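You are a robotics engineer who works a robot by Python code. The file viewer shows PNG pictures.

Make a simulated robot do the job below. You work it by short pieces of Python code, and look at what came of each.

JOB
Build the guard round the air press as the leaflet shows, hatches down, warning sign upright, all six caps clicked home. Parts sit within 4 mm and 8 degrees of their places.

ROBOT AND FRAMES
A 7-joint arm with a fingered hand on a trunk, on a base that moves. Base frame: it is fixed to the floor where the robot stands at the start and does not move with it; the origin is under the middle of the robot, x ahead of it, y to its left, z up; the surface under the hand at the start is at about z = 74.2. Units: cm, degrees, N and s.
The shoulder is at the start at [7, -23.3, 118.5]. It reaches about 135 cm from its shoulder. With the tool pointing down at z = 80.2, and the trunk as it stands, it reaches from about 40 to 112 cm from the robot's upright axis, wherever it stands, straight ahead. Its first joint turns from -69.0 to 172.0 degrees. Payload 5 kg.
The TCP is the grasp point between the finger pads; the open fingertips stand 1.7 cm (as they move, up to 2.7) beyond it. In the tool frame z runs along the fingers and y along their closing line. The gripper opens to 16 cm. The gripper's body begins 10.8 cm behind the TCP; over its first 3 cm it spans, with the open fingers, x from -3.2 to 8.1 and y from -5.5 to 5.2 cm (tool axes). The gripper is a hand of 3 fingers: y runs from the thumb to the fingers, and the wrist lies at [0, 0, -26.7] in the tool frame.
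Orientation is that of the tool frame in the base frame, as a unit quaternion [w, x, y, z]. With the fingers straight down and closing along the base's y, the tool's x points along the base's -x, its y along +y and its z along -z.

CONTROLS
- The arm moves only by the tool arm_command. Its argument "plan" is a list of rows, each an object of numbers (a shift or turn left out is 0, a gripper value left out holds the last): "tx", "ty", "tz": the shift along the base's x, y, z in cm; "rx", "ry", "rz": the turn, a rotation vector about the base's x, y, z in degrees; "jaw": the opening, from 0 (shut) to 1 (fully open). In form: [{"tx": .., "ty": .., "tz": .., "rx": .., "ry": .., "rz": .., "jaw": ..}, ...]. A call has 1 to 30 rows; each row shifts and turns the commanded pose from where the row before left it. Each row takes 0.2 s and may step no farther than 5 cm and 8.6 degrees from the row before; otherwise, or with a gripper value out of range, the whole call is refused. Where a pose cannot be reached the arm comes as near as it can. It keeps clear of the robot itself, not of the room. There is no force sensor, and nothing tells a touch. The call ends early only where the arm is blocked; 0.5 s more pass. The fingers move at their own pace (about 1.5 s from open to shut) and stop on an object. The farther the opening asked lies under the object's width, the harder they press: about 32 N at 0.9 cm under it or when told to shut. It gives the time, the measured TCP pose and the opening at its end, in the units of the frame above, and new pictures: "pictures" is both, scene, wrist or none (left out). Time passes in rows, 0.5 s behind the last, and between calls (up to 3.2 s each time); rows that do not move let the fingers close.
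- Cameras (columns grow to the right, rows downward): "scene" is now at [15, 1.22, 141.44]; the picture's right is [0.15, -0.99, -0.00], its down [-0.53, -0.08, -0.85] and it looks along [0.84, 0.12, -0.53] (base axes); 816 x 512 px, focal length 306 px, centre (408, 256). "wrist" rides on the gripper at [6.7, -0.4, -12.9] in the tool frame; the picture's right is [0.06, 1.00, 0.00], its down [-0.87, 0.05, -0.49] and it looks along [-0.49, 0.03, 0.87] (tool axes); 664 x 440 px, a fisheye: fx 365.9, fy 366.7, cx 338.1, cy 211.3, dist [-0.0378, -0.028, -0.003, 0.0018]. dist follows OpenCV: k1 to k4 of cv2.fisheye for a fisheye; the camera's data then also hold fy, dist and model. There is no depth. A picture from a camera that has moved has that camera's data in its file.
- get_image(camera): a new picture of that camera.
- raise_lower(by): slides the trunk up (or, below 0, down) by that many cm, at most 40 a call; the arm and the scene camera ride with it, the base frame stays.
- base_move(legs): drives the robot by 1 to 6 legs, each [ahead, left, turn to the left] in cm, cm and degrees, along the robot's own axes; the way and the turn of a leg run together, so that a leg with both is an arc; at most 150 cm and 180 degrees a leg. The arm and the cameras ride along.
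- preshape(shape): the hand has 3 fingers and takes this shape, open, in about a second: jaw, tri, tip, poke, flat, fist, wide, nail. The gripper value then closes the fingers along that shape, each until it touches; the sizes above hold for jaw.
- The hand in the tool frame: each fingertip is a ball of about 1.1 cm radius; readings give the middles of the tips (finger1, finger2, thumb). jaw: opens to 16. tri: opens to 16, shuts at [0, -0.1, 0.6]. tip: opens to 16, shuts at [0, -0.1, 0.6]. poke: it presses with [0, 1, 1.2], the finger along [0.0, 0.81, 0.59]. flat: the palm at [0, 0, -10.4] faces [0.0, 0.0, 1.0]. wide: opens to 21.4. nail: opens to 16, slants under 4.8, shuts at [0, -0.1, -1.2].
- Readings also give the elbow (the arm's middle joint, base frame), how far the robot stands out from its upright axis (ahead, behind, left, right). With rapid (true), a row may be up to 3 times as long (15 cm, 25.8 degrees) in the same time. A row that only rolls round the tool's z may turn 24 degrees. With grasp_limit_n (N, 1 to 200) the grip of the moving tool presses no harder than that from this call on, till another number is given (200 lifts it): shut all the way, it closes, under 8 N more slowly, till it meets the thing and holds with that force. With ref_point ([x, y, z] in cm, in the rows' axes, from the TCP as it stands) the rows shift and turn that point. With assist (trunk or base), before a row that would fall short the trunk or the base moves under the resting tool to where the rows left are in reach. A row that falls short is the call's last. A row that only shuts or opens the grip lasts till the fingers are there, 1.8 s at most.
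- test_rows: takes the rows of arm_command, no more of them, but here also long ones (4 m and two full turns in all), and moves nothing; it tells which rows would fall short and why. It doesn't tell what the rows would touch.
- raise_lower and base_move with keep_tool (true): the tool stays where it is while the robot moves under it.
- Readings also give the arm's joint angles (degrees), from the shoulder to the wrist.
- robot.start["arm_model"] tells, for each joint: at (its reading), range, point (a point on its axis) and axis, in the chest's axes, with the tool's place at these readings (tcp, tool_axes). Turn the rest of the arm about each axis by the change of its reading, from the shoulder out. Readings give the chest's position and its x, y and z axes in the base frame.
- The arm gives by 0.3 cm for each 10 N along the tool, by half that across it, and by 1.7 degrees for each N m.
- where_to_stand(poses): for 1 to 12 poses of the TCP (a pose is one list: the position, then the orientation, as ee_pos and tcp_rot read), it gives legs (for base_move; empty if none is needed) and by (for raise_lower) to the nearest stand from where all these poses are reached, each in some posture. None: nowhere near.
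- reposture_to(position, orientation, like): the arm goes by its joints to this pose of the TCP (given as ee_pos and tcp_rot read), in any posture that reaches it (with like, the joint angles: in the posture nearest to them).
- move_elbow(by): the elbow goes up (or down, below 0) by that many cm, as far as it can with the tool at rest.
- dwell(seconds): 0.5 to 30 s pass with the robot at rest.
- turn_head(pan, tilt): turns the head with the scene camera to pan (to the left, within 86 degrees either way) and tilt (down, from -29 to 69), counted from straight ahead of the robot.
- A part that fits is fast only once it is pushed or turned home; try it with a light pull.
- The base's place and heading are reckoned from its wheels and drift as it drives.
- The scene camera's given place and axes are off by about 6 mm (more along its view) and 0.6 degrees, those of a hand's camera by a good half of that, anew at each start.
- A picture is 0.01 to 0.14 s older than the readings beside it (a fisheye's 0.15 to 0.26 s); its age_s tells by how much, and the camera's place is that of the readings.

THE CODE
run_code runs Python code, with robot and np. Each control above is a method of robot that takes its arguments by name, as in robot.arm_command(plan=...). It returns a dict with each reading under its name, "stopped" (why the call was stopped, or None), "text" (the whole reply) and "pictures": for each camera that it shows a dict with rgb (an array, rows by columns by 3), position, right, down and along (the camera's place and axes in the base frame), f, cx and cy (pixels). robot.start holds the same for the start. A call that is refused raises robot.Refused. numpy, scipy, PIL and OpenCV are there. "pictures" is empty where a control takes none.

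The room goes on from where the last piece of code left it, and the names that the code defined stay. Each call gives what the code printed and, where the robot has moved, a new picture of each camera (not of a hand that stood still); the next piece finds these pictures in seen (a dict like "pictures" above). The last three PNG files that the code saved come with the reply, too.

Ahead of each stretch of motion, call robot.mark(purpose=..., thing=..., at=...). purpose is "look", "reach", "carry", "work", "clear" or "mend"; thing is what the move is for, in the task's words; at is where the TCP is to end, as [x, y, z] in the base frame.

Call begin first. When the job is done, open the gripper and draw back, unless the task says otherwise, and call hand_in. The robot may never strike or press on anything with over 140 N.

Request:
begin()

```text
The code runs in /workdir/runs/start0.
t: 0.0
ee_pos: [66.66, 19.51, 112.22]
tcp_rot: [0.0, -0.001, 1.0, 0.0]
opening: 15.99
shape: jaw
fingertips: [[1.51, 8.99, 0.7], [-1.51, 8.92, 0.77], [0.04, -9.2, 0.46]]
joint angles: [123.3, 2.8, -97.0, 91.8, -83.7, 32.9, 88.8]
elbow: [54.24, -22.7, 149.28]
trunk travel left (down, up): [-57.5, 36.5]
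robot x, y, heading: [0.07, -0.1, -0.1]
stands out: [72.0, 28.0, 29.6, 31.5]
chest position: [0.57, -0.08, 118.51]
chest axes: [[1.0, 0.0, -0.0045], [0.0, 1.0, 0.0011], [0.0045, -0.0011, 1.0]]
head pan, tilt: [8.4, 31.9]
at 0 s; pictures: scene, wrist
```

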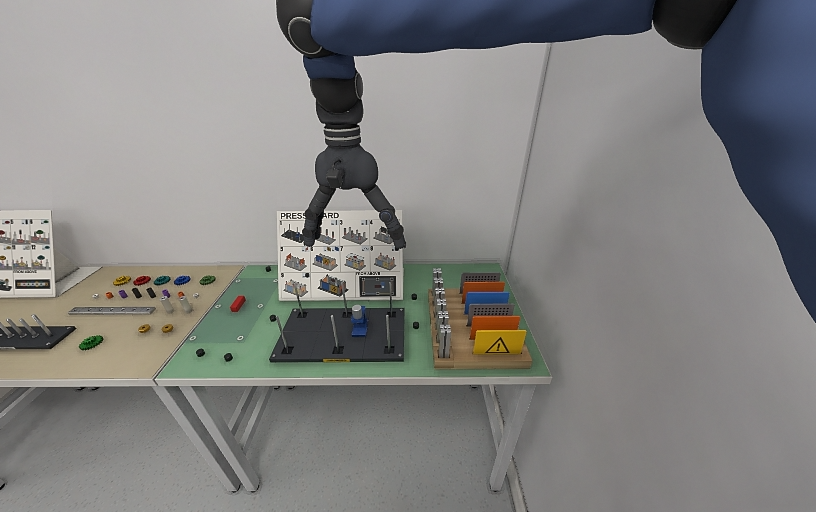

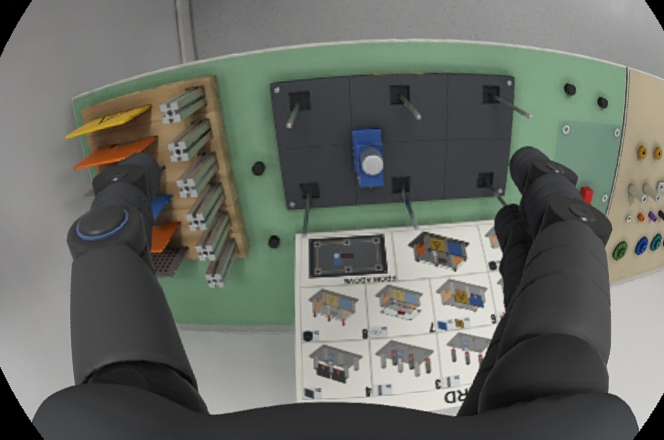

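```python
from PIL import Image
import cv2, os
print(robot.start.keys())
print(robot.start['arm_model'])
P=robot.start['pictures']
for k,v in P.items():
    print(k,{a:b for a,b in v.items() if a!='rgb'})
def crop(img,x0,y0,x1,y1,s,name,rot=False):
    im=Image.fromarray(img[y0:y1,x0:x1]).resize((int((x1-x0)*s),int((y1-y0)*s)),Image.LANCZOS)
    if rot: im=im.rotate(180)
    im.save(name)
crop(P['scene']['rgb'],150,200,560,400,3.5,'a.png')
crop(P['wrist']['rgb'],280,210,520,420,5,'b.png',True)
crop(P['wrist']['rgb'],50,40,664,300,2.5,'c.png',True)
```

```text
dict_keys(['stopped', 'text', 't', 'ee_pos', 'tcp_rot', 'opening', 'shape', 'fingertips', 'joint angles', 'elbow', 'trunk travel left (down, up)', 'robot x, y, heading', 'stands out', 'chest position', 'chest axes', 'head pan, tilt', 'pictures', 'arm_model'])
{'at': [123.34, 2.83, -97.02, 91.82, -83.69, 32.92, 88.77], 'range': [[-66.0, 170.0], [-23.0, 147.0], [-147.0, 147.0], [2.0, 144.0], [-84.0, 84.0], [-115.0, 115.0], [-172.0, 172.0]], 'point': [[6.46, -14.39, 0.1], [6.46, -23.19, 0.11], [20.48, -24.01, 9.42], [53.59, -22.19, 30.87], [60.21, 19.83, 28.98], [65.4, 19.71, 21.12], [65.44, 19.7, 15.62]], 'axis': [[0.0, -1.0, 0.0011], [0.5534, -0.001, -0.8329], [0.8319, -0.0488, 0.5528], [-0.5443, 0.123, 0.8298], [0.8349, -0.0172, 0.5501], [0.0217, 0.9998, -0.0016], [0.0079, -0.0017, -1.0]], 'slides': [False, False, False, False, False, False, False], 'tcp': [65.61, 19.66, -5.56], 'tool_axes': [[-1.0, 0.0001, -0.0079], [0.0001, 1.0, -0.0017], [0.0079, -0.0017, -1.0]]}
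scene {'position': array([ 15.  ,   1.22, 141.44]), 'right': array([ 0.1459, -0.9893, -0.0018]), 'down': array([-0.5268, -0.0762, -0.8466]), 'along': array([ 0.8374,  0.1245, -0.5322]), 'f': 305.5, 'cx': 408.0, 'cy': 256.0, 'age_s': 0.038}
wrist {'position': array([ 59.87,  18.93, 125.26]), 'right': array([-6.160e-02,  9.981e-01,  1.000e-04]), 'down': array([0.8698, 0.0537, 0.4905]), 'along': array([ 0.4895,  0.0303, -0.8715]), 'f': 365.9, 'cx': 338.1, 'cy': 211.3, 'fy': 366.7, 'dist': array([-0.0378, -0.028 , -0.003 ,  0.0018]), 'model': 'fisheye', 'age_s': 0.153}
at 0 s; pictures: a.png, b.png, c.png
```

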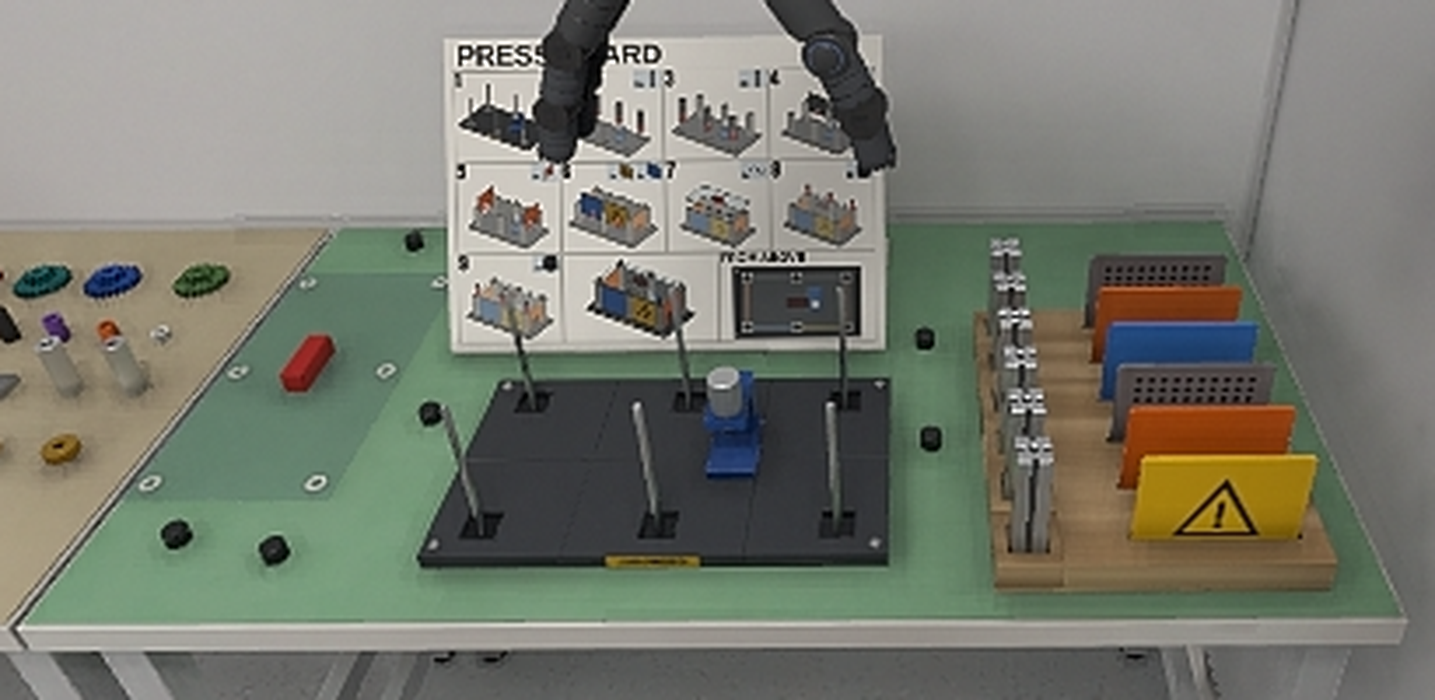

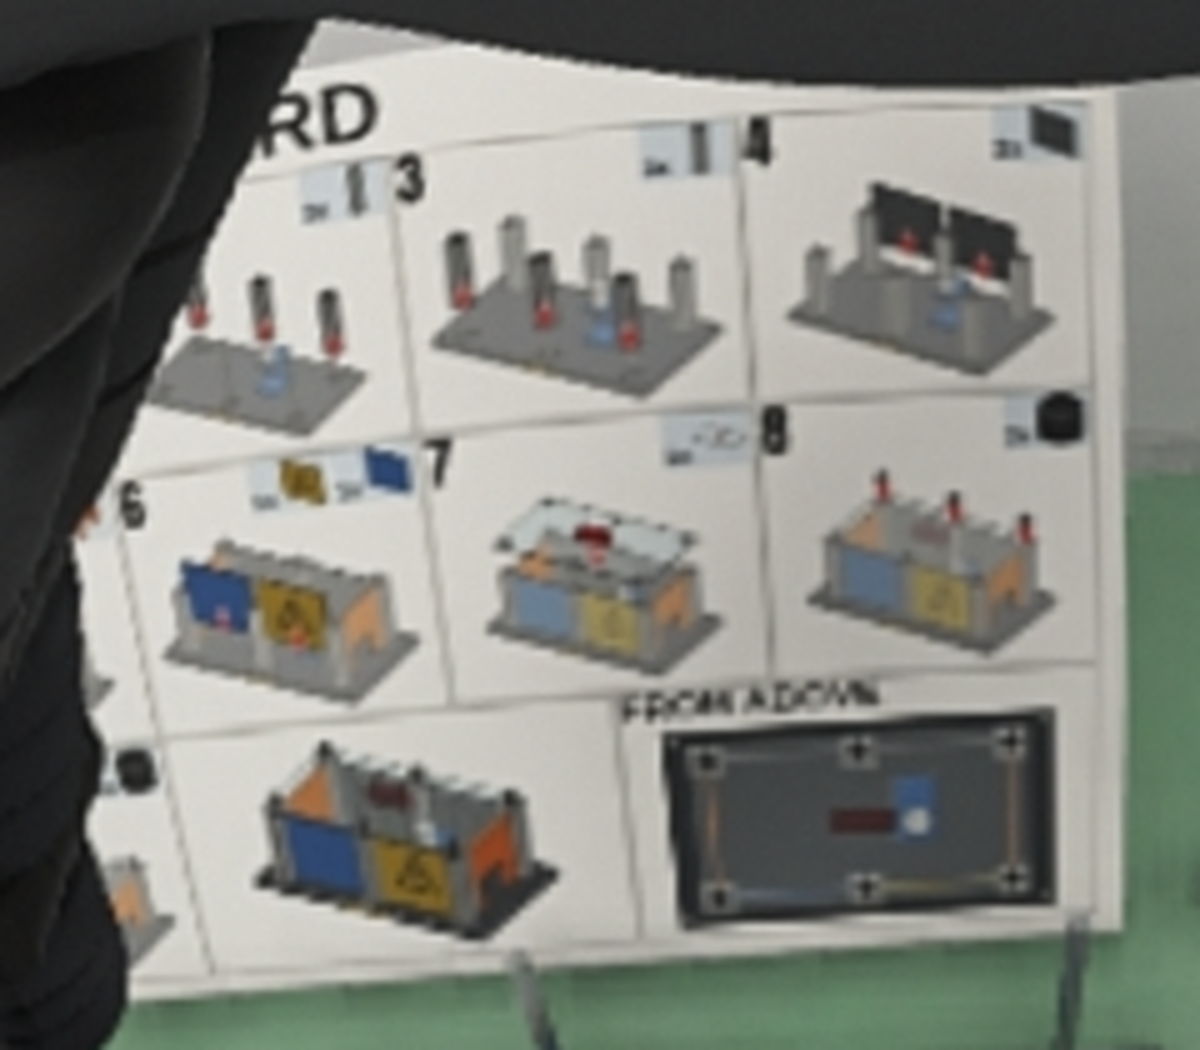

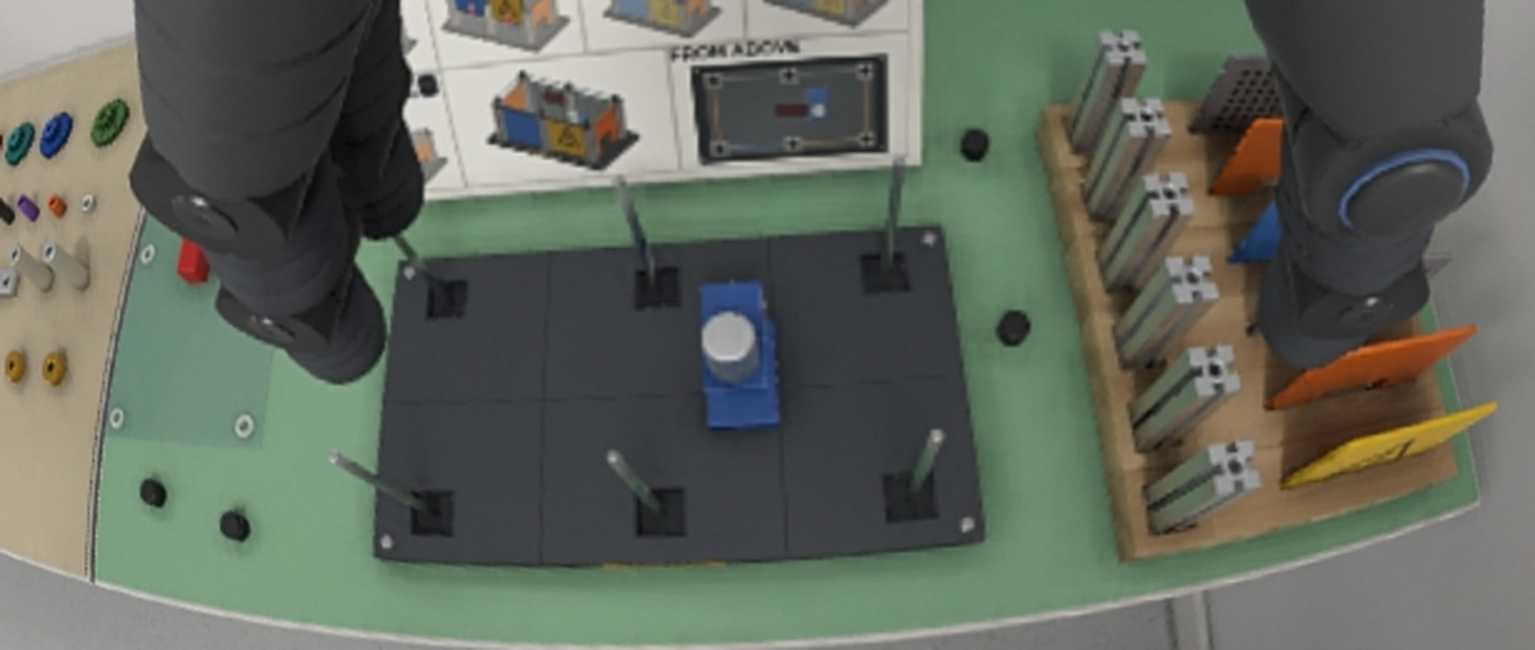

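```python
from scipy.spatial.transform import Rotation as Rot
from scipy.optimize import least_squares
def camR(c): 
    M=np.array([c['right'],c['down'],c['along']]).T
    u,s,vt=np.linalg.svd(M); return u@vt
def ray(c,u,v):
    if c.get('model')=='fisheye':
        x=(u-c['cx'])/c['f']; y=(v-c['cy'])/c['fy']; rd=np.hypot(x,y); k=c['dist']; th=rd
        for i in range(20): th=rd/(1+k[0]*th**2+k[1]*th**4+k[2]*th**6+k[3]*th**8)
        d=np.array([x/rd*np.sin(th),y/rd*np.sin(th),np.cos(th)]) if rd>1e-9 else np.array([0,0,1.])
    else:
        d=np.array([(u-c['cx'])/c['f'],(v-c['cy'])/c['f'],1.]); d/=np.linalg.norm(d)
    return camR(c)@d
def proj(c,X):
    X=np.atleast_2d(X).astype(float); p=(X-c['position'])@camR(c)
    if c.get('model')=='fisheye':
        r=np.hypot(p[:,0],p[:,1])+1e-12; th=np.arctan2(r,p[:,2]); k=c['dist']
        td=th*(1+k[0]*th**2+k[1]*th**4+k[2]*th**6+k[3]*th**8)
        return np.c_[c['cx']+c['f']*td*p[:,0]/r,c['cy']+c['fy']*td*p[:,1]/r]
    return np.c_[c['cx']+c['f']*p[:,0]/p[:,2],c['cy']+c['f']*p[:,1]/p[:,2]]
def onz(c,u,v,z):
    d=ray(c,u,v); return c['position']+d*(z-c['position'][2])/d[2]
def tri(obs):
    A=np.zeros((3,3));b=np.zeros(3)
    for c,u,v in obs:
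        d=ray(c,u,v); M=np.eye(3)-np.outer(d,d); A+=M; b+=M@c['position']
    X=np.linalg.solve(A,b)
    return X,[np.round(proj(c,X)[0]-[u,v],1) for c,u,v in obs]
from PIL import ImageDraw
def zoom(img,x0,y0,x1,y1,s,name,pts=None,step=10,gamma=1.0,lines=None):
    a=img[y0:y1,x0:x1]
    if gamma!=1: a=(255*(a/255.)**gamma).astype(np.uint8)
    im=Image.fromarray(a).resize((int((x1-x0)*s),int((y1-y0)*s)),Image.BICUBIC)
    d=ImageDraw.Draw(im)
    if step:
      for x in range((x0//step+1)*step,x1,step):
        X=(x-x0+.5)*s; d.line([X,0,X,6],fill=(255,0,0)); d.text((X-8,7),str(x),fill=(255,0,0))
      for y in range((y0//step+1)*step,y1,step):
        Y=(y-y0+.5)*s; d.line([0,Y,6,Y],fill=(255,0,0)); d.text((8,Y-5),str(y),fill=(255,0,0))
    if pts is not None:
        for u,v in pts:
            X=(u-x0+.5)*s;Y=(v-y0+.5)*s; d.line([X-4,Y,X+4,Y],fill=(255,0,255)); d.line([X,Y-4,X,Y+4],fill=(255,0,255))
    if lines is not None:
        for L in lines:
            d.line([((u-x0+.5)*s,(v-y0+.5)*s) for u,v in L],fill=(0,255,255))
    if name: im.save(name)
    return im
S0=P['scene'];W0=P['wrist']
zoom(S0['rgb'],260,275,420,370,9,'a.png',gamma=.7)
zoom(W0['rgb'],260,60,540,250,5.5,'b.png',gamma=.7)
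zoom(W0['rgb'],60,70,290,300,5.5,'c.png')
```

```text
at 0 s; pictures: a.png, b.png, c.png
```

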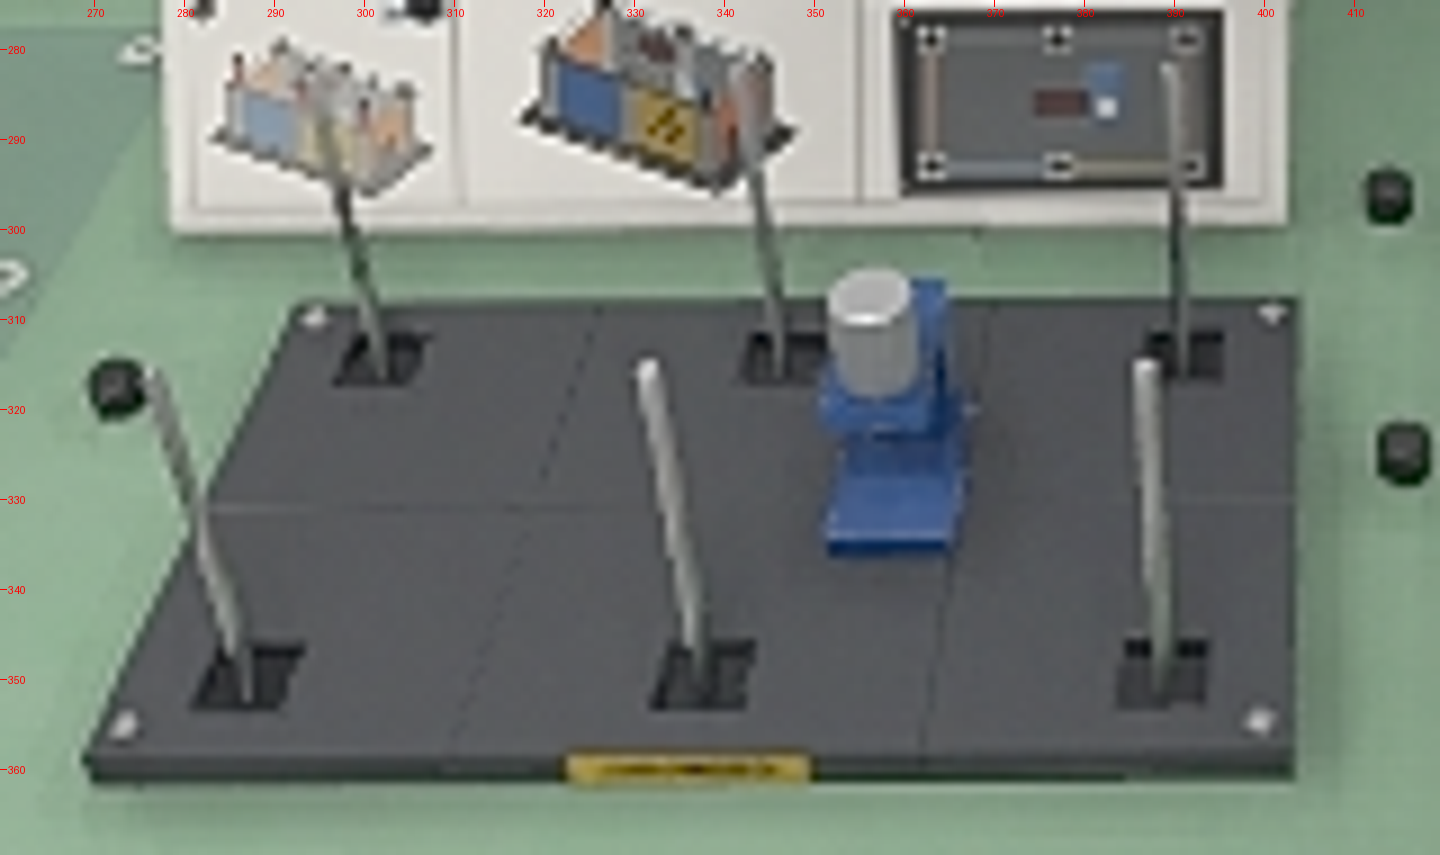

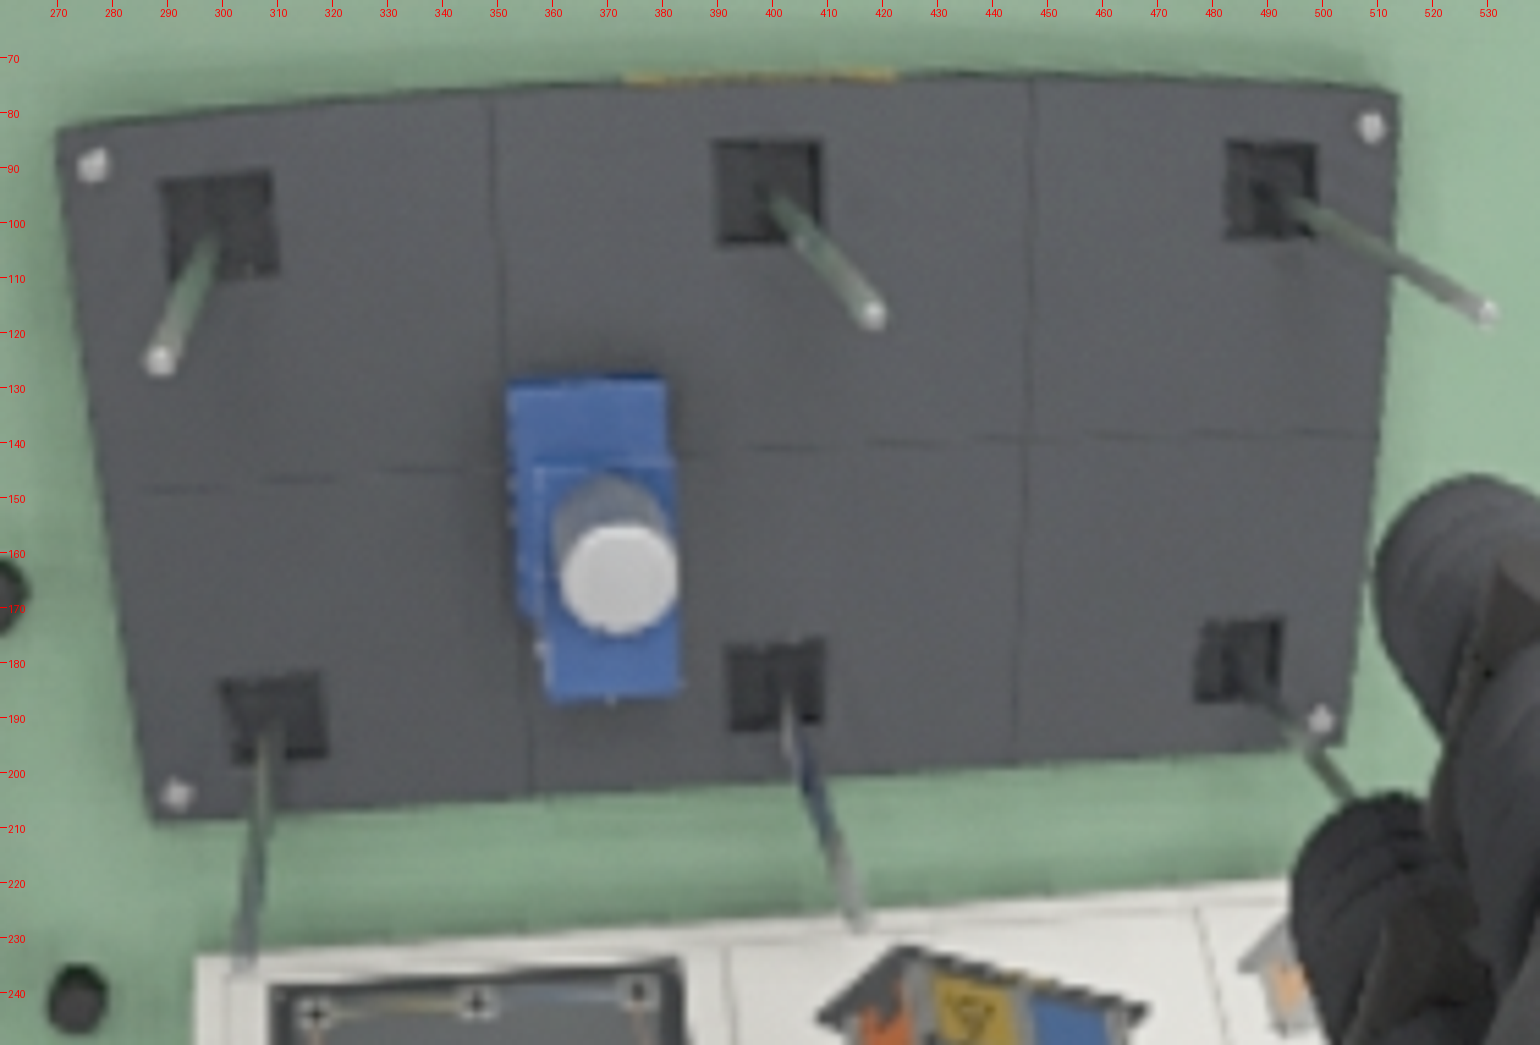

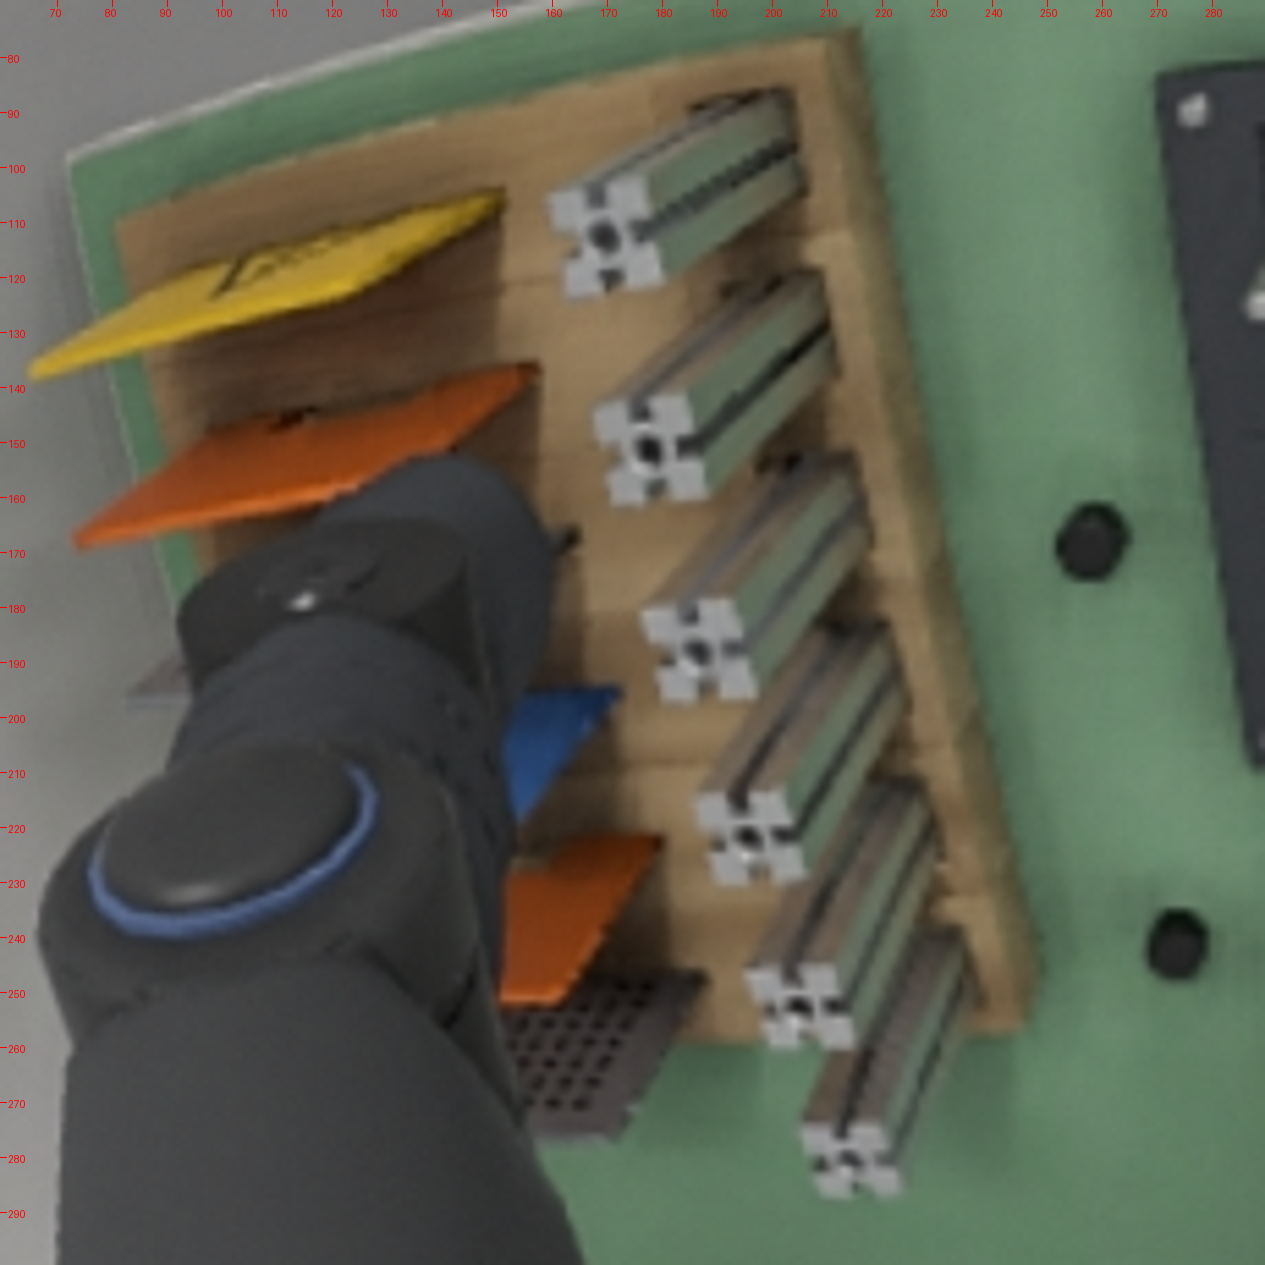

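```python
np.set_printoptions(precision=2,suppress=True,linewidth=150)
pairs={'bolt FL':((273.3,355),(508.8,82.5)),'bolt FR':((399.3,354.6),(276.3,89.3)),'bolt BL':((294.5,309.8),(499.5,190.3)),'bolt BR':((400.7,309.3),(291.6,203.8)),
'rod FL':((276.2,316.5),(529.8,116.3)),'rod FM':((331.5,315.6),(418.3,116.6)),'rod FR':((386.8,315.3),(288.5,124.8)),'rod BR':((389.2,282.3),(304,235)),
'cap1':((415.3,324),(257.8,168.5)),'cap2':((413.7,295.5),(273.4,242))}
for k,(a,b) in pairs.items():
    print(k,*tri([(S0,*a),(W0,*b)]))
zoom(S0['rgb'],420,255,545,380,9,'a.png')
zoom(S0['rgb'],170,255,290,380,9,'b.png')
```

```text
bolt FL [64.64 45.02 74.97] [array([1.4, 0.3]), array([2.2, 0.1])]
bolt FR [68.9  11.36 76.2 ] [array([ 1. , -0.4]), array([ 1.9, -0.9])]
bolt BL [82.62 47.64 74.7 ] [array([1.4, 0.3]), array([2.5, 0.1])]
bolt BR [86.12 13.81 76.56] [array([ 1. , -0.6]), array([ 2.1, -1.3])]
rod FL [67.02 42.52 87.07] [array([1.3, 0.4]), array([2.5, 0.3])]
rod FM [68.74 28.36 87.85] [array([ 1.4, -0. ]), array([ 3. , -0.6])]
rod FR [70.44 14.61 88.35] [array([ 0.9, -0.4]), array([ 2.1, -1.1])]
rod BR [83.74 16.61 88.58] [array([ 1. , -0.6]), array([ 2.4, -1.5])]
cap1 [80.78  8.6  76.16] [array([ 0.8, -0.5]), array([ 1.6, -1. ])]
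cap2 [93.31 10.73 76.61] [array([ 0.7, -0.5]), array([ 1.5, -1.1])]
at 0 s; pictures: a.png, b.png
```

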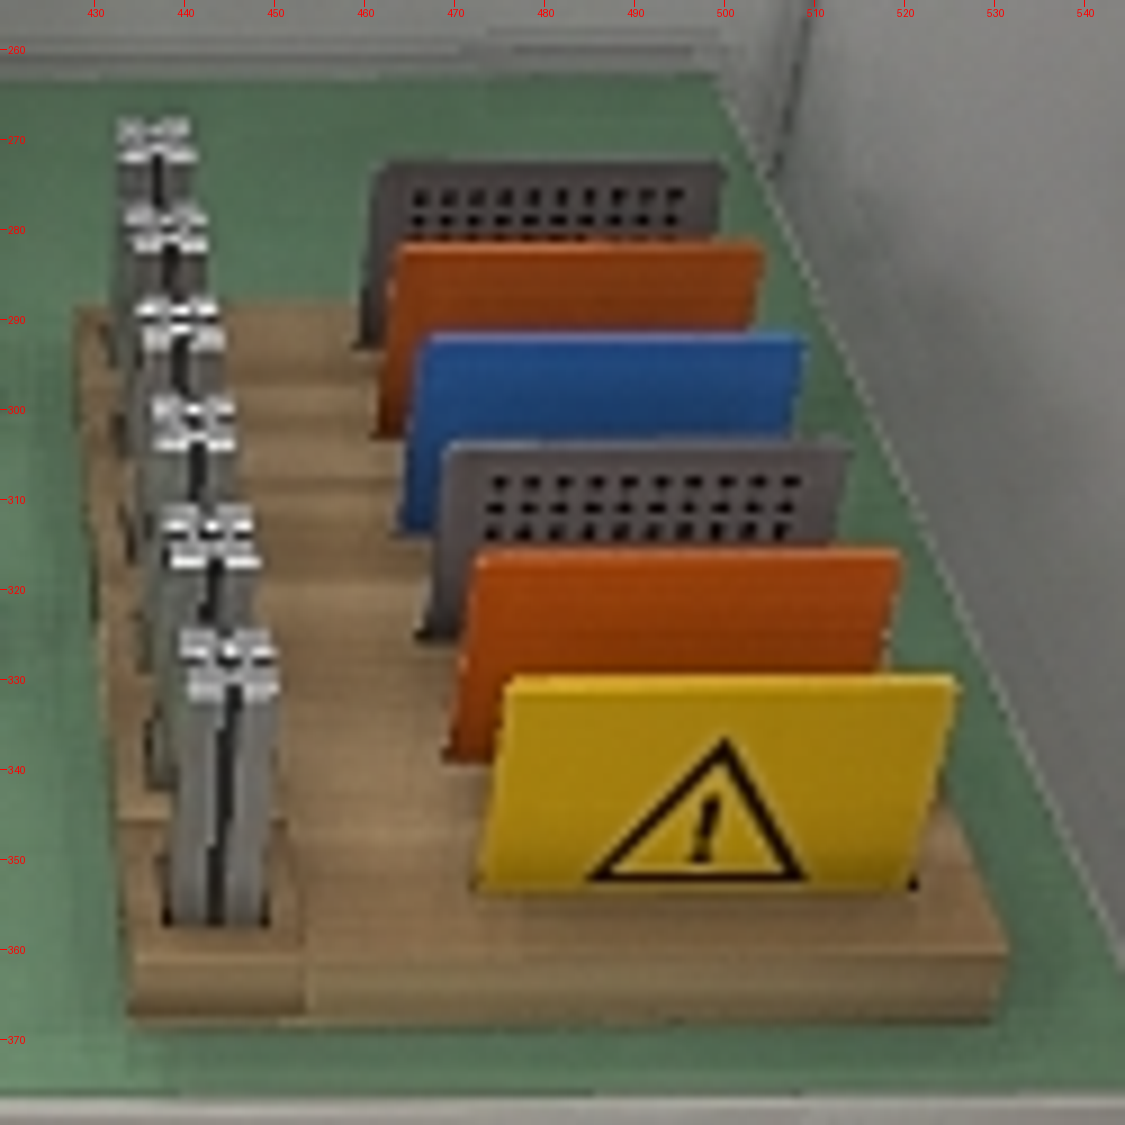

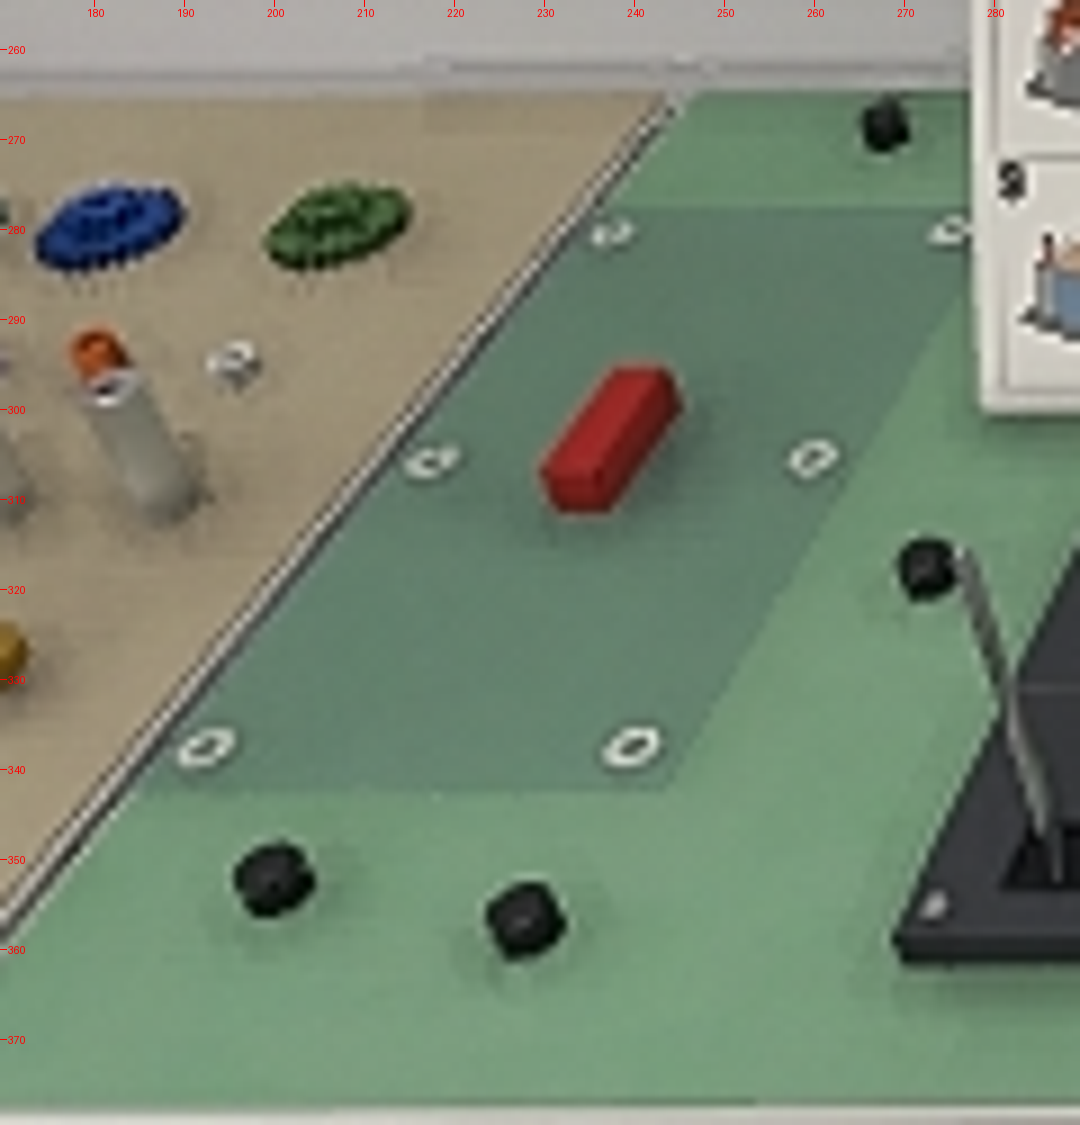

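```python
for k,(u,v) in {'cap3':(272.5,317),'cap4':(227.8,356),'cap5':(200,351.5),'cap6':(267.8,267.5)}.items(): print(k,onz(S0,u,v,75.4))
for k,(u,v) in {'h1':(192.2,337.5),'h2':(239.7,337.5),'h3':(217.3,305.8),'h4':(259.8,305.4),'h5':(237.3,280.4),'h6':(275,280.2),'leafL':(278.5,300.3),'leafR':(402.3,299.5),'tabFR':(551,377),'tabFL':(156,378),'tabBR':(499,262.7)}.items(): print(k,onz(S0,u,v,74.5))
for i,(a,b) in enumerate([((445,328.3),(169.4,112.6)),((443,314),(177.5,151.4)),((441,301.3),(186.4,188)),((439.4,290.3),(195.6,221.7)),((438,280),(204.8,252.5)),((436.8,270),(214,281))]):
    print('post',i,*tri([(S0,*a),(W0,*b)]))
print(tri([(S0,526,330.2),(W0,65,137.5)]),tri([(S0,519.5,316),(W0,73.3,168)]),tri([(S0,476,330.2),(W0,124,123)]))
print(tri([(S0,472.5,353),(W0,150.5,104)]))
def quat(R):
    q=Rot.from_matrix(R).as_quat(); return [q[3],q[0],q[1],q[2]]
def Rq(q): return Rot.from_quat([q[1],q[2],q[3],q[0]]).as_matrix()
RD=np.diag([-1.,1,-1])
def Ryaw(a): return Rot.from_euler('z',a,degrees=True).as_matrix()@RD
poses=[[70,0,87,8],[97,4,87,8],[72,-14,85,98],[99,-10,85,98],[67,43,100,8],[81,45,100,8],[81,63,77,8],[105,63,75.5,8],[63,62,75.5,8],[74,30,95,98],[68,35,98,98]]
r=robot.where_to_stand(poses=[[*p[:3],*quat(Ryaw(p[3]))] for p in poses]); print(r['text'])
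poses2=[[p[0],p[1],p[2],p[3] if p[3]<50 else p[3]-180] for p in poses]
r=robot.where_to_stand(poses=[[*p[:3],*quat(Ryaw(p[3]))] for p in poses2]); print(r['text'])
```

```text
cap3 [77.93 52.89 75.4 ]
cap4 [62.3  57.03 75.4 ]
cap5 [62.59 65.48 75.4 ]
cap6 [103.    68.71  75.4 ]
h1 [67.52 72.24 74.5 ]
h2 [69.51 58.62 74.5 ]
h3 [81.07 74.21 74.5 ]
h4 [83.26 60.53 74.5 ]
h5 [94.79 76.24 74.5 ]
h6 [96.88 62.64 74.5 ]
leafL [86.54 55.73 74.5 ]
leafR [92.9  14.77 74.5 ]
tabFR [ 68.73 -27.21  74.5 ]
tabFL [54.04 71.34 74.5 ]
tabBR [120.55 -19.65  74.5 ]
post 0 [69.48  0.12 86.91] [array([ 0.5, -0.4]), array([ 1. , -0.7])]
post 1 [74.24  0.86 87.12] [array([ 0.4, -0.4]), array([ 0.9, -0.8])]
post 2 [78.91  1.62 87.35] [array([ 0.5, -0.4]), array([ 1.1, -0.9])]
post 3 [83.6  2.3 87.4] [array([ 0.6, -0.6]), array([ 1.2, -1.2])]
post 4 [88.24  3.   87.55] [array([ 0.6, -0.6]), array([ 1.2, -1.3])]
post 5 [92.93  3.7  87.83] [array([ 0.5, -0.5]), array([ 1. , -1.1])]
(array([ 72.27, -19.4 ,  86.13]), [array([-0.2,  0.2]), array([-0.3,  0.3])]) (array([ 77.  , -18.57,  86.29]), [array([-0.2,  0.2]), array([-0.3,  0.3])]) (array([70.79, -7.41, 86.  ]), [array([ 0.2, -0.2]), array([ 0.4, -0.4])])
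(array([70.29, -7.37, 78.27]), [array([ 0.1, -0.1]), array([ 0.2, -0.2])])
legs: [[22.5, 37.5, 0.0]]
by: 0.0
legs: [[22.5, 37.5, 0.0]]
by: 0.0
at 0 s; pictures: scene, wrist
```

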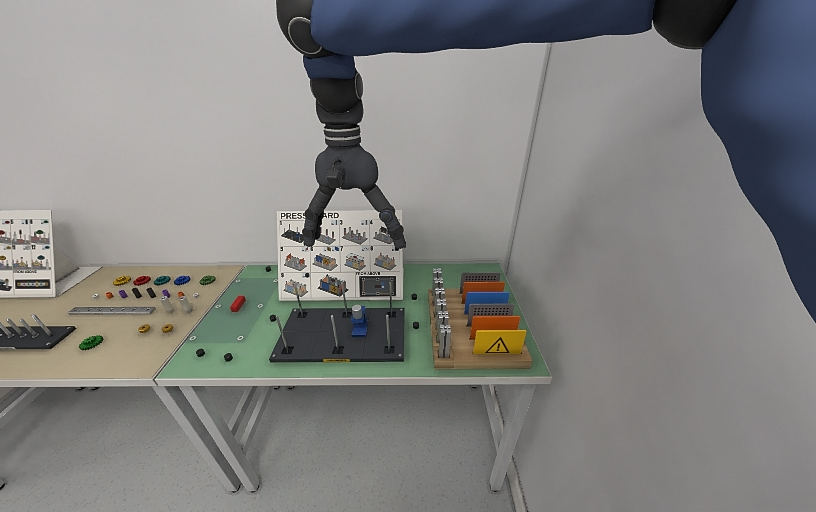

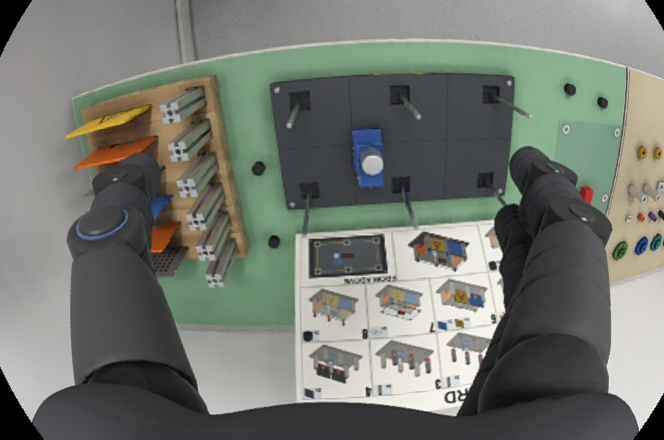

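```python
AM=robot.start['arm_model']
q0=np.array(AM['at']);rng=np.array(AM['range']);Pt=np.array(AM['point']);Ax=np.array(AM['axis']);Ax/=np.linalg.norm(Ax,axis=1)[:,None]
T0p=np.array(AM['tcp']);T0R=np.array(AM['tool_axes']).T
def fk(q,full=False):
    R=np.eye(3);t=np.zeros(3);pts=[];axs=[]
    for i in range(7):
        pts.append(R@Pt[i]+t);axs.append(R@Ax[i])
        Ri=Rot.from_rotvec(Ax[i]*np.radians(q[i]-q0[i])).as_matrix()
        t=t+R@(Pt[i]-Ri@Pt[i]);R=R@Ri
    if full: return R@T0p+t,R@T0R,np.array(pts),np.array(axs)
    return R@T0p+t,R@T0R
def ik(p,R,qi,it=60):
    q=np.array(qi,float);mid=rng.mean(1);half=(rng[:,1]-rng[:,0])/2
    for k in range(it):
        pp,RR,pts,axs=fk(q,True)
        e=np.r_[p-pp,30*Rot.from_matrix(R@RR.T).as_rotvec()]
        J=np.vstack([np.cross(axs,pp-pts).T,30*axs.T])
        Jp=J.T@np.linalg.inv(J@J.T+1.0*np.eye(6))
        g=-((q-mid)/half)**7*0.3*(k<it-10)
        dq=Jp@e+(np.eye(7)-Jp@J)@g
        dq*=min(1,0.3/np.abs(dq).max()) if np.abs(dq).max()>0 else 1
        q=np.clip(q+np.degrees(dq),rng[:,0],rng[:,1])
    return q,np.linalg.norm(e),np.min(np.minimum(q-rng[:,0],rng[:,1]-q)),pts[3]
def evalstand(bx,by,bh,dz,poses,verbose=False):
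    Rb=Rot.from_euler('z',bh,degrees=True).as_matrix();c=np.array([bx+.5,by,118.5+dz]);out=[]
    for p in poses:
        qi=q0.copy(); qi[6]-= (p[3]-bh)*0.7
        q,e,m,el=ik(Rb.T@(np.array(p[:3])-c),Rb.T@Ryaw(p[3]),qi)
        out.append(m if e<.1 else -e)
        if verbose: print(p,np.round(q),round(e,2),round(m),np.round(Rb@el+c))
    return np.round(out)
for st in [(22.5,37.5,0,0),(15,35,8,0),(20,40,8,0),(20,40,8,-10),(20,40,8,10),(20,30,8,0),(15,45,8,0),(15,45,8,-10),(20,50,8,0)]:
    print(st,evalstand(*st,poses))
evalstand(20,40,8,0,poses,True)
evalstand(20,40,8,0,poses2,True)
```

```text
(22.5, 37.5, 0, 0) [ 3. 11. -4.  8.  9. 20. 17. 13. 12.  8.  4.]
(15, 35, 8, 0) [ 1.  9. -6.  7. 15. 18. 18. 13. 19. 14. 10.]
(20, 40, 8, 0) [-5.  7.  3.  4.  6. 17. 19. 15. 20.  6.  1.]
(20, 40, 8, -10) [ -9.   4. -16.   0.   9.  16.  20.  15.  19.   8.   5.]
(20, 40, 8, 10) [ 1. 10.  5.  9.  5. 18. 18. 16. 18.  7.  1.]
(20, 30, 8, 0) [ 0. 10. -6.  7. 14. 19. 18. 14. 14. 11.  8.]
(15, 45, 8, 0) [-7.  6. -6.  5.  8. 16. 18. 15. 19. 11.  5.]
(15, 45, 8, -10) [-11.   3. -20.   1.  12.  14.  19.  14.  18.  10.   8.]
(20, 50, 8, 0) [-3.  4. 25.  2. -0. 15. 18. 16. 12.  4. -3.]
[70, 0, 87, 8] [ 125.   84. -120.  140.  -84.    6.   55.] 5.29 0 [ 47. -36. 123.]
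[97, 4, 87, 8] [ 117.   59. -123.  105.  -77.   11.   44.] 0.0 7 [ 66. -24. 131.]
[72, -14, 85, 98] [ 29. 100. -33. 127. -81.   5. -58.] 0.0 3 [ 37. -37. 127.]
[99, -10, 85, 98] [ 115.   66. -123.   95.  -80.    9.  -64.] 0.0 4 [ 61. -28. 128.]
[67, 43, 100, 8] [ 129.   26. -107.  138.  -64.   24.  113.] 0.0 6 [ 74.   3. 151.]
[81, 45, 100, 8] [ 127.   25. -114.  121.  -67.   25.   95.] 0.0 17 [ 75.   4. 149.]
[81, 63, 77, 8] [ 103.    5. -114.  105.  -65.    8.   98.] 0.0 19 [ 85.  24. 130.]
[105, 63, 75.5, 8] [  98.    2. -116.   69.  -69.   17.   68.] 0.0 15 [ 85.  27. 125.]
[63, 62, 75.5, 8] [ 103.   -1. -112.  122.  -64.   -0.  120.] 0.0 20 [ 84.  30. 130.]
[74, 30, 95, 98] [ 126.   41. -116.  138.  -70.   17.    3.] 0.0 6 [ 71. -11. 144.]
[68, 35, 98, 98] [ 129.   35. -111.  143.  -67.   21.   16.] 0.0 1 [ 72.  -6. 148.]
[70, 0, 87, 8] [ 125.   84. -120.  140.  -84.    6.   55.] 5.29 0 [ 47. -36. 123.]
[97, 4, 87, 8] [ 117.   59. -123.  105.  -77.   11.   44.] 0.0 7 [ 66. -24. 131.]
[72, -14, 85, -82] [ 25. 101. -31. 127. -80.   5. 123.] 0.0 4 [ 37. -37. 128.]
[99, -10, 85, -82] [ 115.   66. -123.   95.  -80.    9.  116.] 0.0 4 [ 61. -28. 128.]
[67, 43, 100, 8] [ 129.   26. -107.  138.  -64.   24.  113.] 0.0 6 [ 74.   3. 151.]
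[81, 45, 100, 8] [ 127.   25. -114.  121.  -67.   25.   95.] 0.0 17 [ 75.   4. 149.]
[81, 63, 77, 8] [ 103.    5. -114.  105.  -65.    8.   98.] 0.0 19 [ 85.  24. 130.]
[105, 63, 75.5, 8] [  98.    2. -116.   69.  -69.   17.   68.] 0.0 15 [ 85.  27. 125.]
[63, 62, 75.5, 8] [ 103.   -1. -112.  122.  -64.   -0.  120.] 0.0 20 [ 84.  30. 130.]
[74, 30, 95, -82] [ 124.   42. -113.  138.  -72.   17.  172.] 5.95 0 [ 72. -12. 142.]
[68, 35, 98, -82] [ 128.   35. -110.  143.  -67.   21.  172.] 12.61 0 [ 72.  -6. 148.]
at 0 s; pictures: none, as the robot has not moved
```

```python
poses=[[69.5,0,86,8],[69.5,0,103,8],[93,4,86,8],[71.5,-13.5,85,98],[71.5,-13.5,99,98],[95,-10,85,98],[67,43,100,8],[70.5,14.5,101,8],[81,61,76.5,8],[103,69,75,8],[62,65,75,8],[69,22,98,98],[82,38,98,98]]
res=[]
for bx in (0,8,16):
  for by in (10,20,30,40):
    for bh in (8,-10):
      for dz in (-10,0,10,20):
        o=evalstand(bx,by,bh,dz,poses);res.append((o.min(),bx,by,bh,dz,o))
res.sort(key=lambda r:-r[0])
for r in res[:25]: print(r)
```

```text
(np.float64(-1.0), 16, 40, 8, 20, array([12., -1., 14., 15., -1., 14., 11.,  7., 17., 13., 16.,  6., 16.]))
(np.float64(-6.0), 16, 30, 8, 10, array([ 8.,  3., 12.,  4., -6., 10., 17.,  5., 17., -2., 12.,  6., 18.]))
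(np.float64(-7.0), 8, 40, 8, 10, array([ 6., -1., 11.,  4., -7., 10., 18.,  7., 17.,  4., 18., 11., 15.]))
(np.float64(-7.0), 16, 30, 8, 0, array([ 5.,  0., 10., -4., -7.,  7., 18.,  6., 18.,  2., 13.,  6., 18.]))
(np.float64(-7.0), 16, 30, 8, 20, array([12.,  5., 15., 13.,  0., 14., 19.,  7., 16., -7., 13.,  8., 18.]))
(np.float64(-9.0), 8, 30, 8, -10, array([ 4.,  0.,  8., -2., -4.,  5., 18.,  8., 17., -9., 16., 12., 15.]))
(np.float64(-9.0), 8, 40, 8, 0, array([ 1., -1.,  8., -4., -9.,  6., 17.,  5., 18.,  8., 19., 10., 14.]))
(np.float64(-9.0), 16, 30, 8, -10, array([ 2., -0.,  8., -8., -9.,  4., 20.,  8., 19.,  3., 14.,  9., 17.]))
(np.float64(-10.0), 8, 40, 8, 20, array([ 12.,   2.,  15.,  13.,   0.,  14.,  17.,  10.,  17., -10.,  17.,  12.,  16.]))
(np.float64(-12.0), 8, 30, 8, 0, array([  6.,   2.,  10.,   0.,  -2.,   8.,  19.,  10.,  17., -12.,  15.,  14.,  16.]))
(np.float64(-12.0), 16, 40, 8, 10, array([  3.,  -5.,  10.,   3., -12.,   9.,   9.,   5.,  18.,  14.,  18.,   3.,  16.]))
(np.float64(-13.0), 16, 20, 8, -10, array([  4.,   5.,  11.,  -0.,  -1.,   7.,  21.,  13.,  11., -13.,   5.,  14.,  18.]))
(np.float64(-14.0), 16, 20, 8, 0, array([  4.,   5.,  12.,   3.,  -0.,   9.,  22.,  10.,  11., -14.,   4.,  11.,  19.]))
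(np.float64(-14.0), 16, 40, -10, -10, array([  8.,   5.,  12.,   4.,   0.,   9.,  21.,  12.,  12., -14.,   7.,  16.,  19.]))
(np.float64(-16.0), 8, 40, 8, -10, array([ -1.,  -3.,   6.,  -9., -16.,   3.,  16.,   3.,  18.,   9.,  20.,   8.,  13.]))
(np.float64(-16.0), 16, 40, -10, 0, array([ 10.,   7.,  13.,   7.,   3.,  11.,  19.,  14.,  11., -16.,   5.,  13.,  20.]))
(np.float64(-18.0), 16, 20, 8, 10, array([  7.,   3.,  14.,   7.,   2.,  12.,  21.,   8.,  10., -18.,   4.,  11.,  19.]))
(np.float64(-19.0), 0, 40, 8, -10, array([  0.,  -0.,   6.,  -2.,  -7.,   4.,  15.,   4.,  16., -19.,  19.,   8.,  12.]))
(np.float64(-20.0), 8, 20, 8, -10, array([  9.,   5.,  11.,   2.,  -0.,   7.,  20.,  13.,  10., -20.,   6.,  16.,  17.]))
(np.float64(-20.0), 8, 30, 8, 10, array([  9.,   4.,  13.,   6.,  -1.,  11.,  19.,  12.,  16., -20.,  15.,  15.,  17.]))
(np.float64(-21.0), 0, 40, 8, 0, array([  4.,  -0.,   9.,   0.,  -2.,   7.,  16.,   6.,  16., -21.,  19.,  10.,  13.]))
(np.float64(-21.0), 16, 40, -10, 10, array([ 12.,   9.,  14.,  10.,   5.,  13.,  19.,  14.,  11., -21.,   5.,  13.,  19.]))
(np.float64(-22.0), 0, 20, 8, -10, array([  9.,   6.,  10.,   4.,   1.,   7.,  18.,  12.,   6., -22.,   7.,  15.,  15.]))
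(np.float64(-22.0), 8, 40, -10, -10, array([ 10.,   6.,  11.,   6.,   3.,   9.,  20.,  12.,  10., -22.,   8.,  15.,  18.]))
(np.float64(-22.0), 8, 40, -10, 0, array([ 11.,   8.,  13.,   9.,   5.,  11.,  21.,  14.,   9., -22.,   7.,  16.,  18.]))
at 0 s; pictures: none, as the robot has not moved
```

```python
res=[]
for bx in (16,22,27):
  for by in (28,34,40,46):
    for bh in (8,0,-8):
      for dz in (0,10,20):
        o=evalstand(bx,by,bh,dz,poses);res.append((o.min(),bx,by,bh,dz,o))
res.sort(key=lambda r:-r[0])
for r in res[:14]: print(r)
print(evalstand(0,0,0,0,poses))
for st in [(10,20,0,0),(10,20,0,10),(15,25,0,10),(15,25,-5,5)]: print(st,evalstand(*st,poses))
```

```text
(np.float64(3.0), 22, 46, -8, 20, array([13.,  6., 15., 13.,  4., 15.,  9.,  8., 16.,  3., 12.,  6., 18.]))
(np.float64(1.0), 16, 46, 0, 20, array([12.,  2., 15., 13.,  1., 15., 12., 10., 17.,  9., 16.,  9., 17.]))
(np.float64(-0.0), 16, 46, -8, 0, array([ 7.,  3., 12.,  4., -0., 10., 15., 10., 19.,  1., 12., 12., 18.]))
(np.float64(-0.0), 22, 40, 0, 20, array([12.,  3., 15., 13., -0., 15.,  9.,  3., 17.,  7., 13.,  2., 18.]))
(np.float64(0.0), 27, 40, -8, 20, array([11.,  3., 15., 13.,  3., 15.,  7.,  1., 13.,  0.,  5.,  0., 19.]))
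(np.float64(-0.0), 27, 46, -8, 20, array([12.,  4., 15., 13.,  1., 15.,  3.,  1., 16.,  7.,  9., -0., 18.]))
(np.float64(-1.0), 16, 34, 8, 20, array([12.,  3., 15., 13., -1., 14., 15.,  6., 17.,  1., 15.,  7., 17.]))
(np.float64(-1.0), 16, 40, 8, 20, array([12., -1., 14., 15., -1., 14., 11.,  7., 17., 13., 16.,  6., 16.]))
(np.float64(-1.0), 22, 34, 8, 20, array([ 8., -1., 14., 15., -1., 14.,  9., -1., 17., 10., 14., -0., 17.]))
(np.float64(-1.0), 22, 46, 0, 20, array([12., -1., 14., 14., -1., 14.,  5.,  4., 17., 14., 15.,  2., 17.]))
(np.float64(-1.0), 22, 46, -8, 10, array([ 8.,  3., 13.,  6., -1., 12.,  7.,  6., 18.,  5., 10.,  3., 19.]))
(np.float64(-2.0), 16, 40, 0, 10, array([ 8.,  2., 13.,  5., -2., 11., 13.,  9., 18.,  3., 14.,  7., 18.]))
(np.float64(-2.0), 16, 46, -8, 10, array([10.,  5., 13.,  8.,  2., 12., 14., 12., 17., -2., 12., 11., 18.]))
(np.float64(-2.0), 22, 40, -8, 0, array([ 8.,  4., 12.,  3., -1., 10., 12.,  6., 13., -2.,  5.,  4., 20.]))
[ 18.  17.  14.  15.  14.  13.  -1.  19. -39. -43. -40.  19.  -5.]
(10, 20, 0, 0) [ 13.  12.  14.   9.   6.  12.  22.  17.   0. -29.  -3.  19.  19.]
(10, 20, 0, 10) [ 14.  13.  15.  12.   8.  14.  20.  17.  -1. -30.  -4.  19.  19.]
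(15, 25, 0, 10) [ 12.   9.  15.  10.   5.  13.  22.  12.   6. -22.   1.  14.  20.]
(15, 25, -5, 5) [ 13.  12.  15.  10.   7.  13.  21.  15.   1. -37.  -4.  16.  20.]
at 0 s; pictures: none, as the robot has not moved
```

```python
robot.mark(purpose='reach',thing='posts (stand where rack and press base are both in reach)',at=[77.7,39.5,112.2])
r=robot.base_move(legs=[[11,20,0]]);print(r['text'])
LAST=r
SHOTS={}
def snap(name,cams=('scene','wrist')):
    out={}
    for c in cams:
        rr=robot.get_image(camera=c)
        p=rr['pictures'][c]; out[c]=p
    out['read']=LAST
    SHOTS[name]=out
    return out
s=snap('A0')
print({a:b for a,b in s['wrist'].items() if a!='rgb'})
print({a:b for a,b in s['scene'].items() if a!='rgb'})
```

```text
t: 2.1
ee_pos: [77.69, 39.45, 112.16]
tcp_rot: [-0.001, 0.0, 1.0, 0.0]
opening: 16.0
shape: jaw
fingertips: [[1.5, 8.97, 0.63], [-1.51, 9.01, 0.66], [0.04, -9.2, 0.46]]
joint angles: [123.3, 2.8, -97.0, 91.8, -83.7, 33.0, 88.7]
elbow: [65.24, -2.31, 148.89]
trunk travel left (down, up): [-57.5, 36.5]
robot x, y, heading: [11.04, 19.81, 0.1]
stands out: [72.1, 28.0, 29.7, 31.4]
chest position: [11.49, 20.1, 118.39]
chest axes: [[1.0, -0.0023, -0.0049], [0.0023, 1.0, 0.0007], [0.0049, -0.0007, 1.0]]
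head pan, tilt: [8.4, 31.9]
{'position': array([ 70.88,  38.97, 125.17]), 'right': array([-0.06,  1.  , -0.  ]), 'down': array([0.87, 0.05, 0.49]), 'along': array([ 0.49,  0.03, -0.87]), 'f': 365.9, 'cx': 338.1, 'cy': 211.3, 'fy': 366.7, 'dist': array([-0.04, -0.03, -0.  ,  0.  ]), 'model': 'fisheye', 'age_s': 0.174}
{'position': array([ 25.96,  21.38, 141.43]), 'right': array([ 0.14, -0.99, -0.  ]), 'down': array([-0.53, -0.08, -0.85]), 'along': array([ 0.84,  0.12, -0.53]), 'f': 305.5, 'cx': 408.0, 'cy': 256.0, 'age_s': 0.025}
at 2 s; pictures: scene, wrist
```

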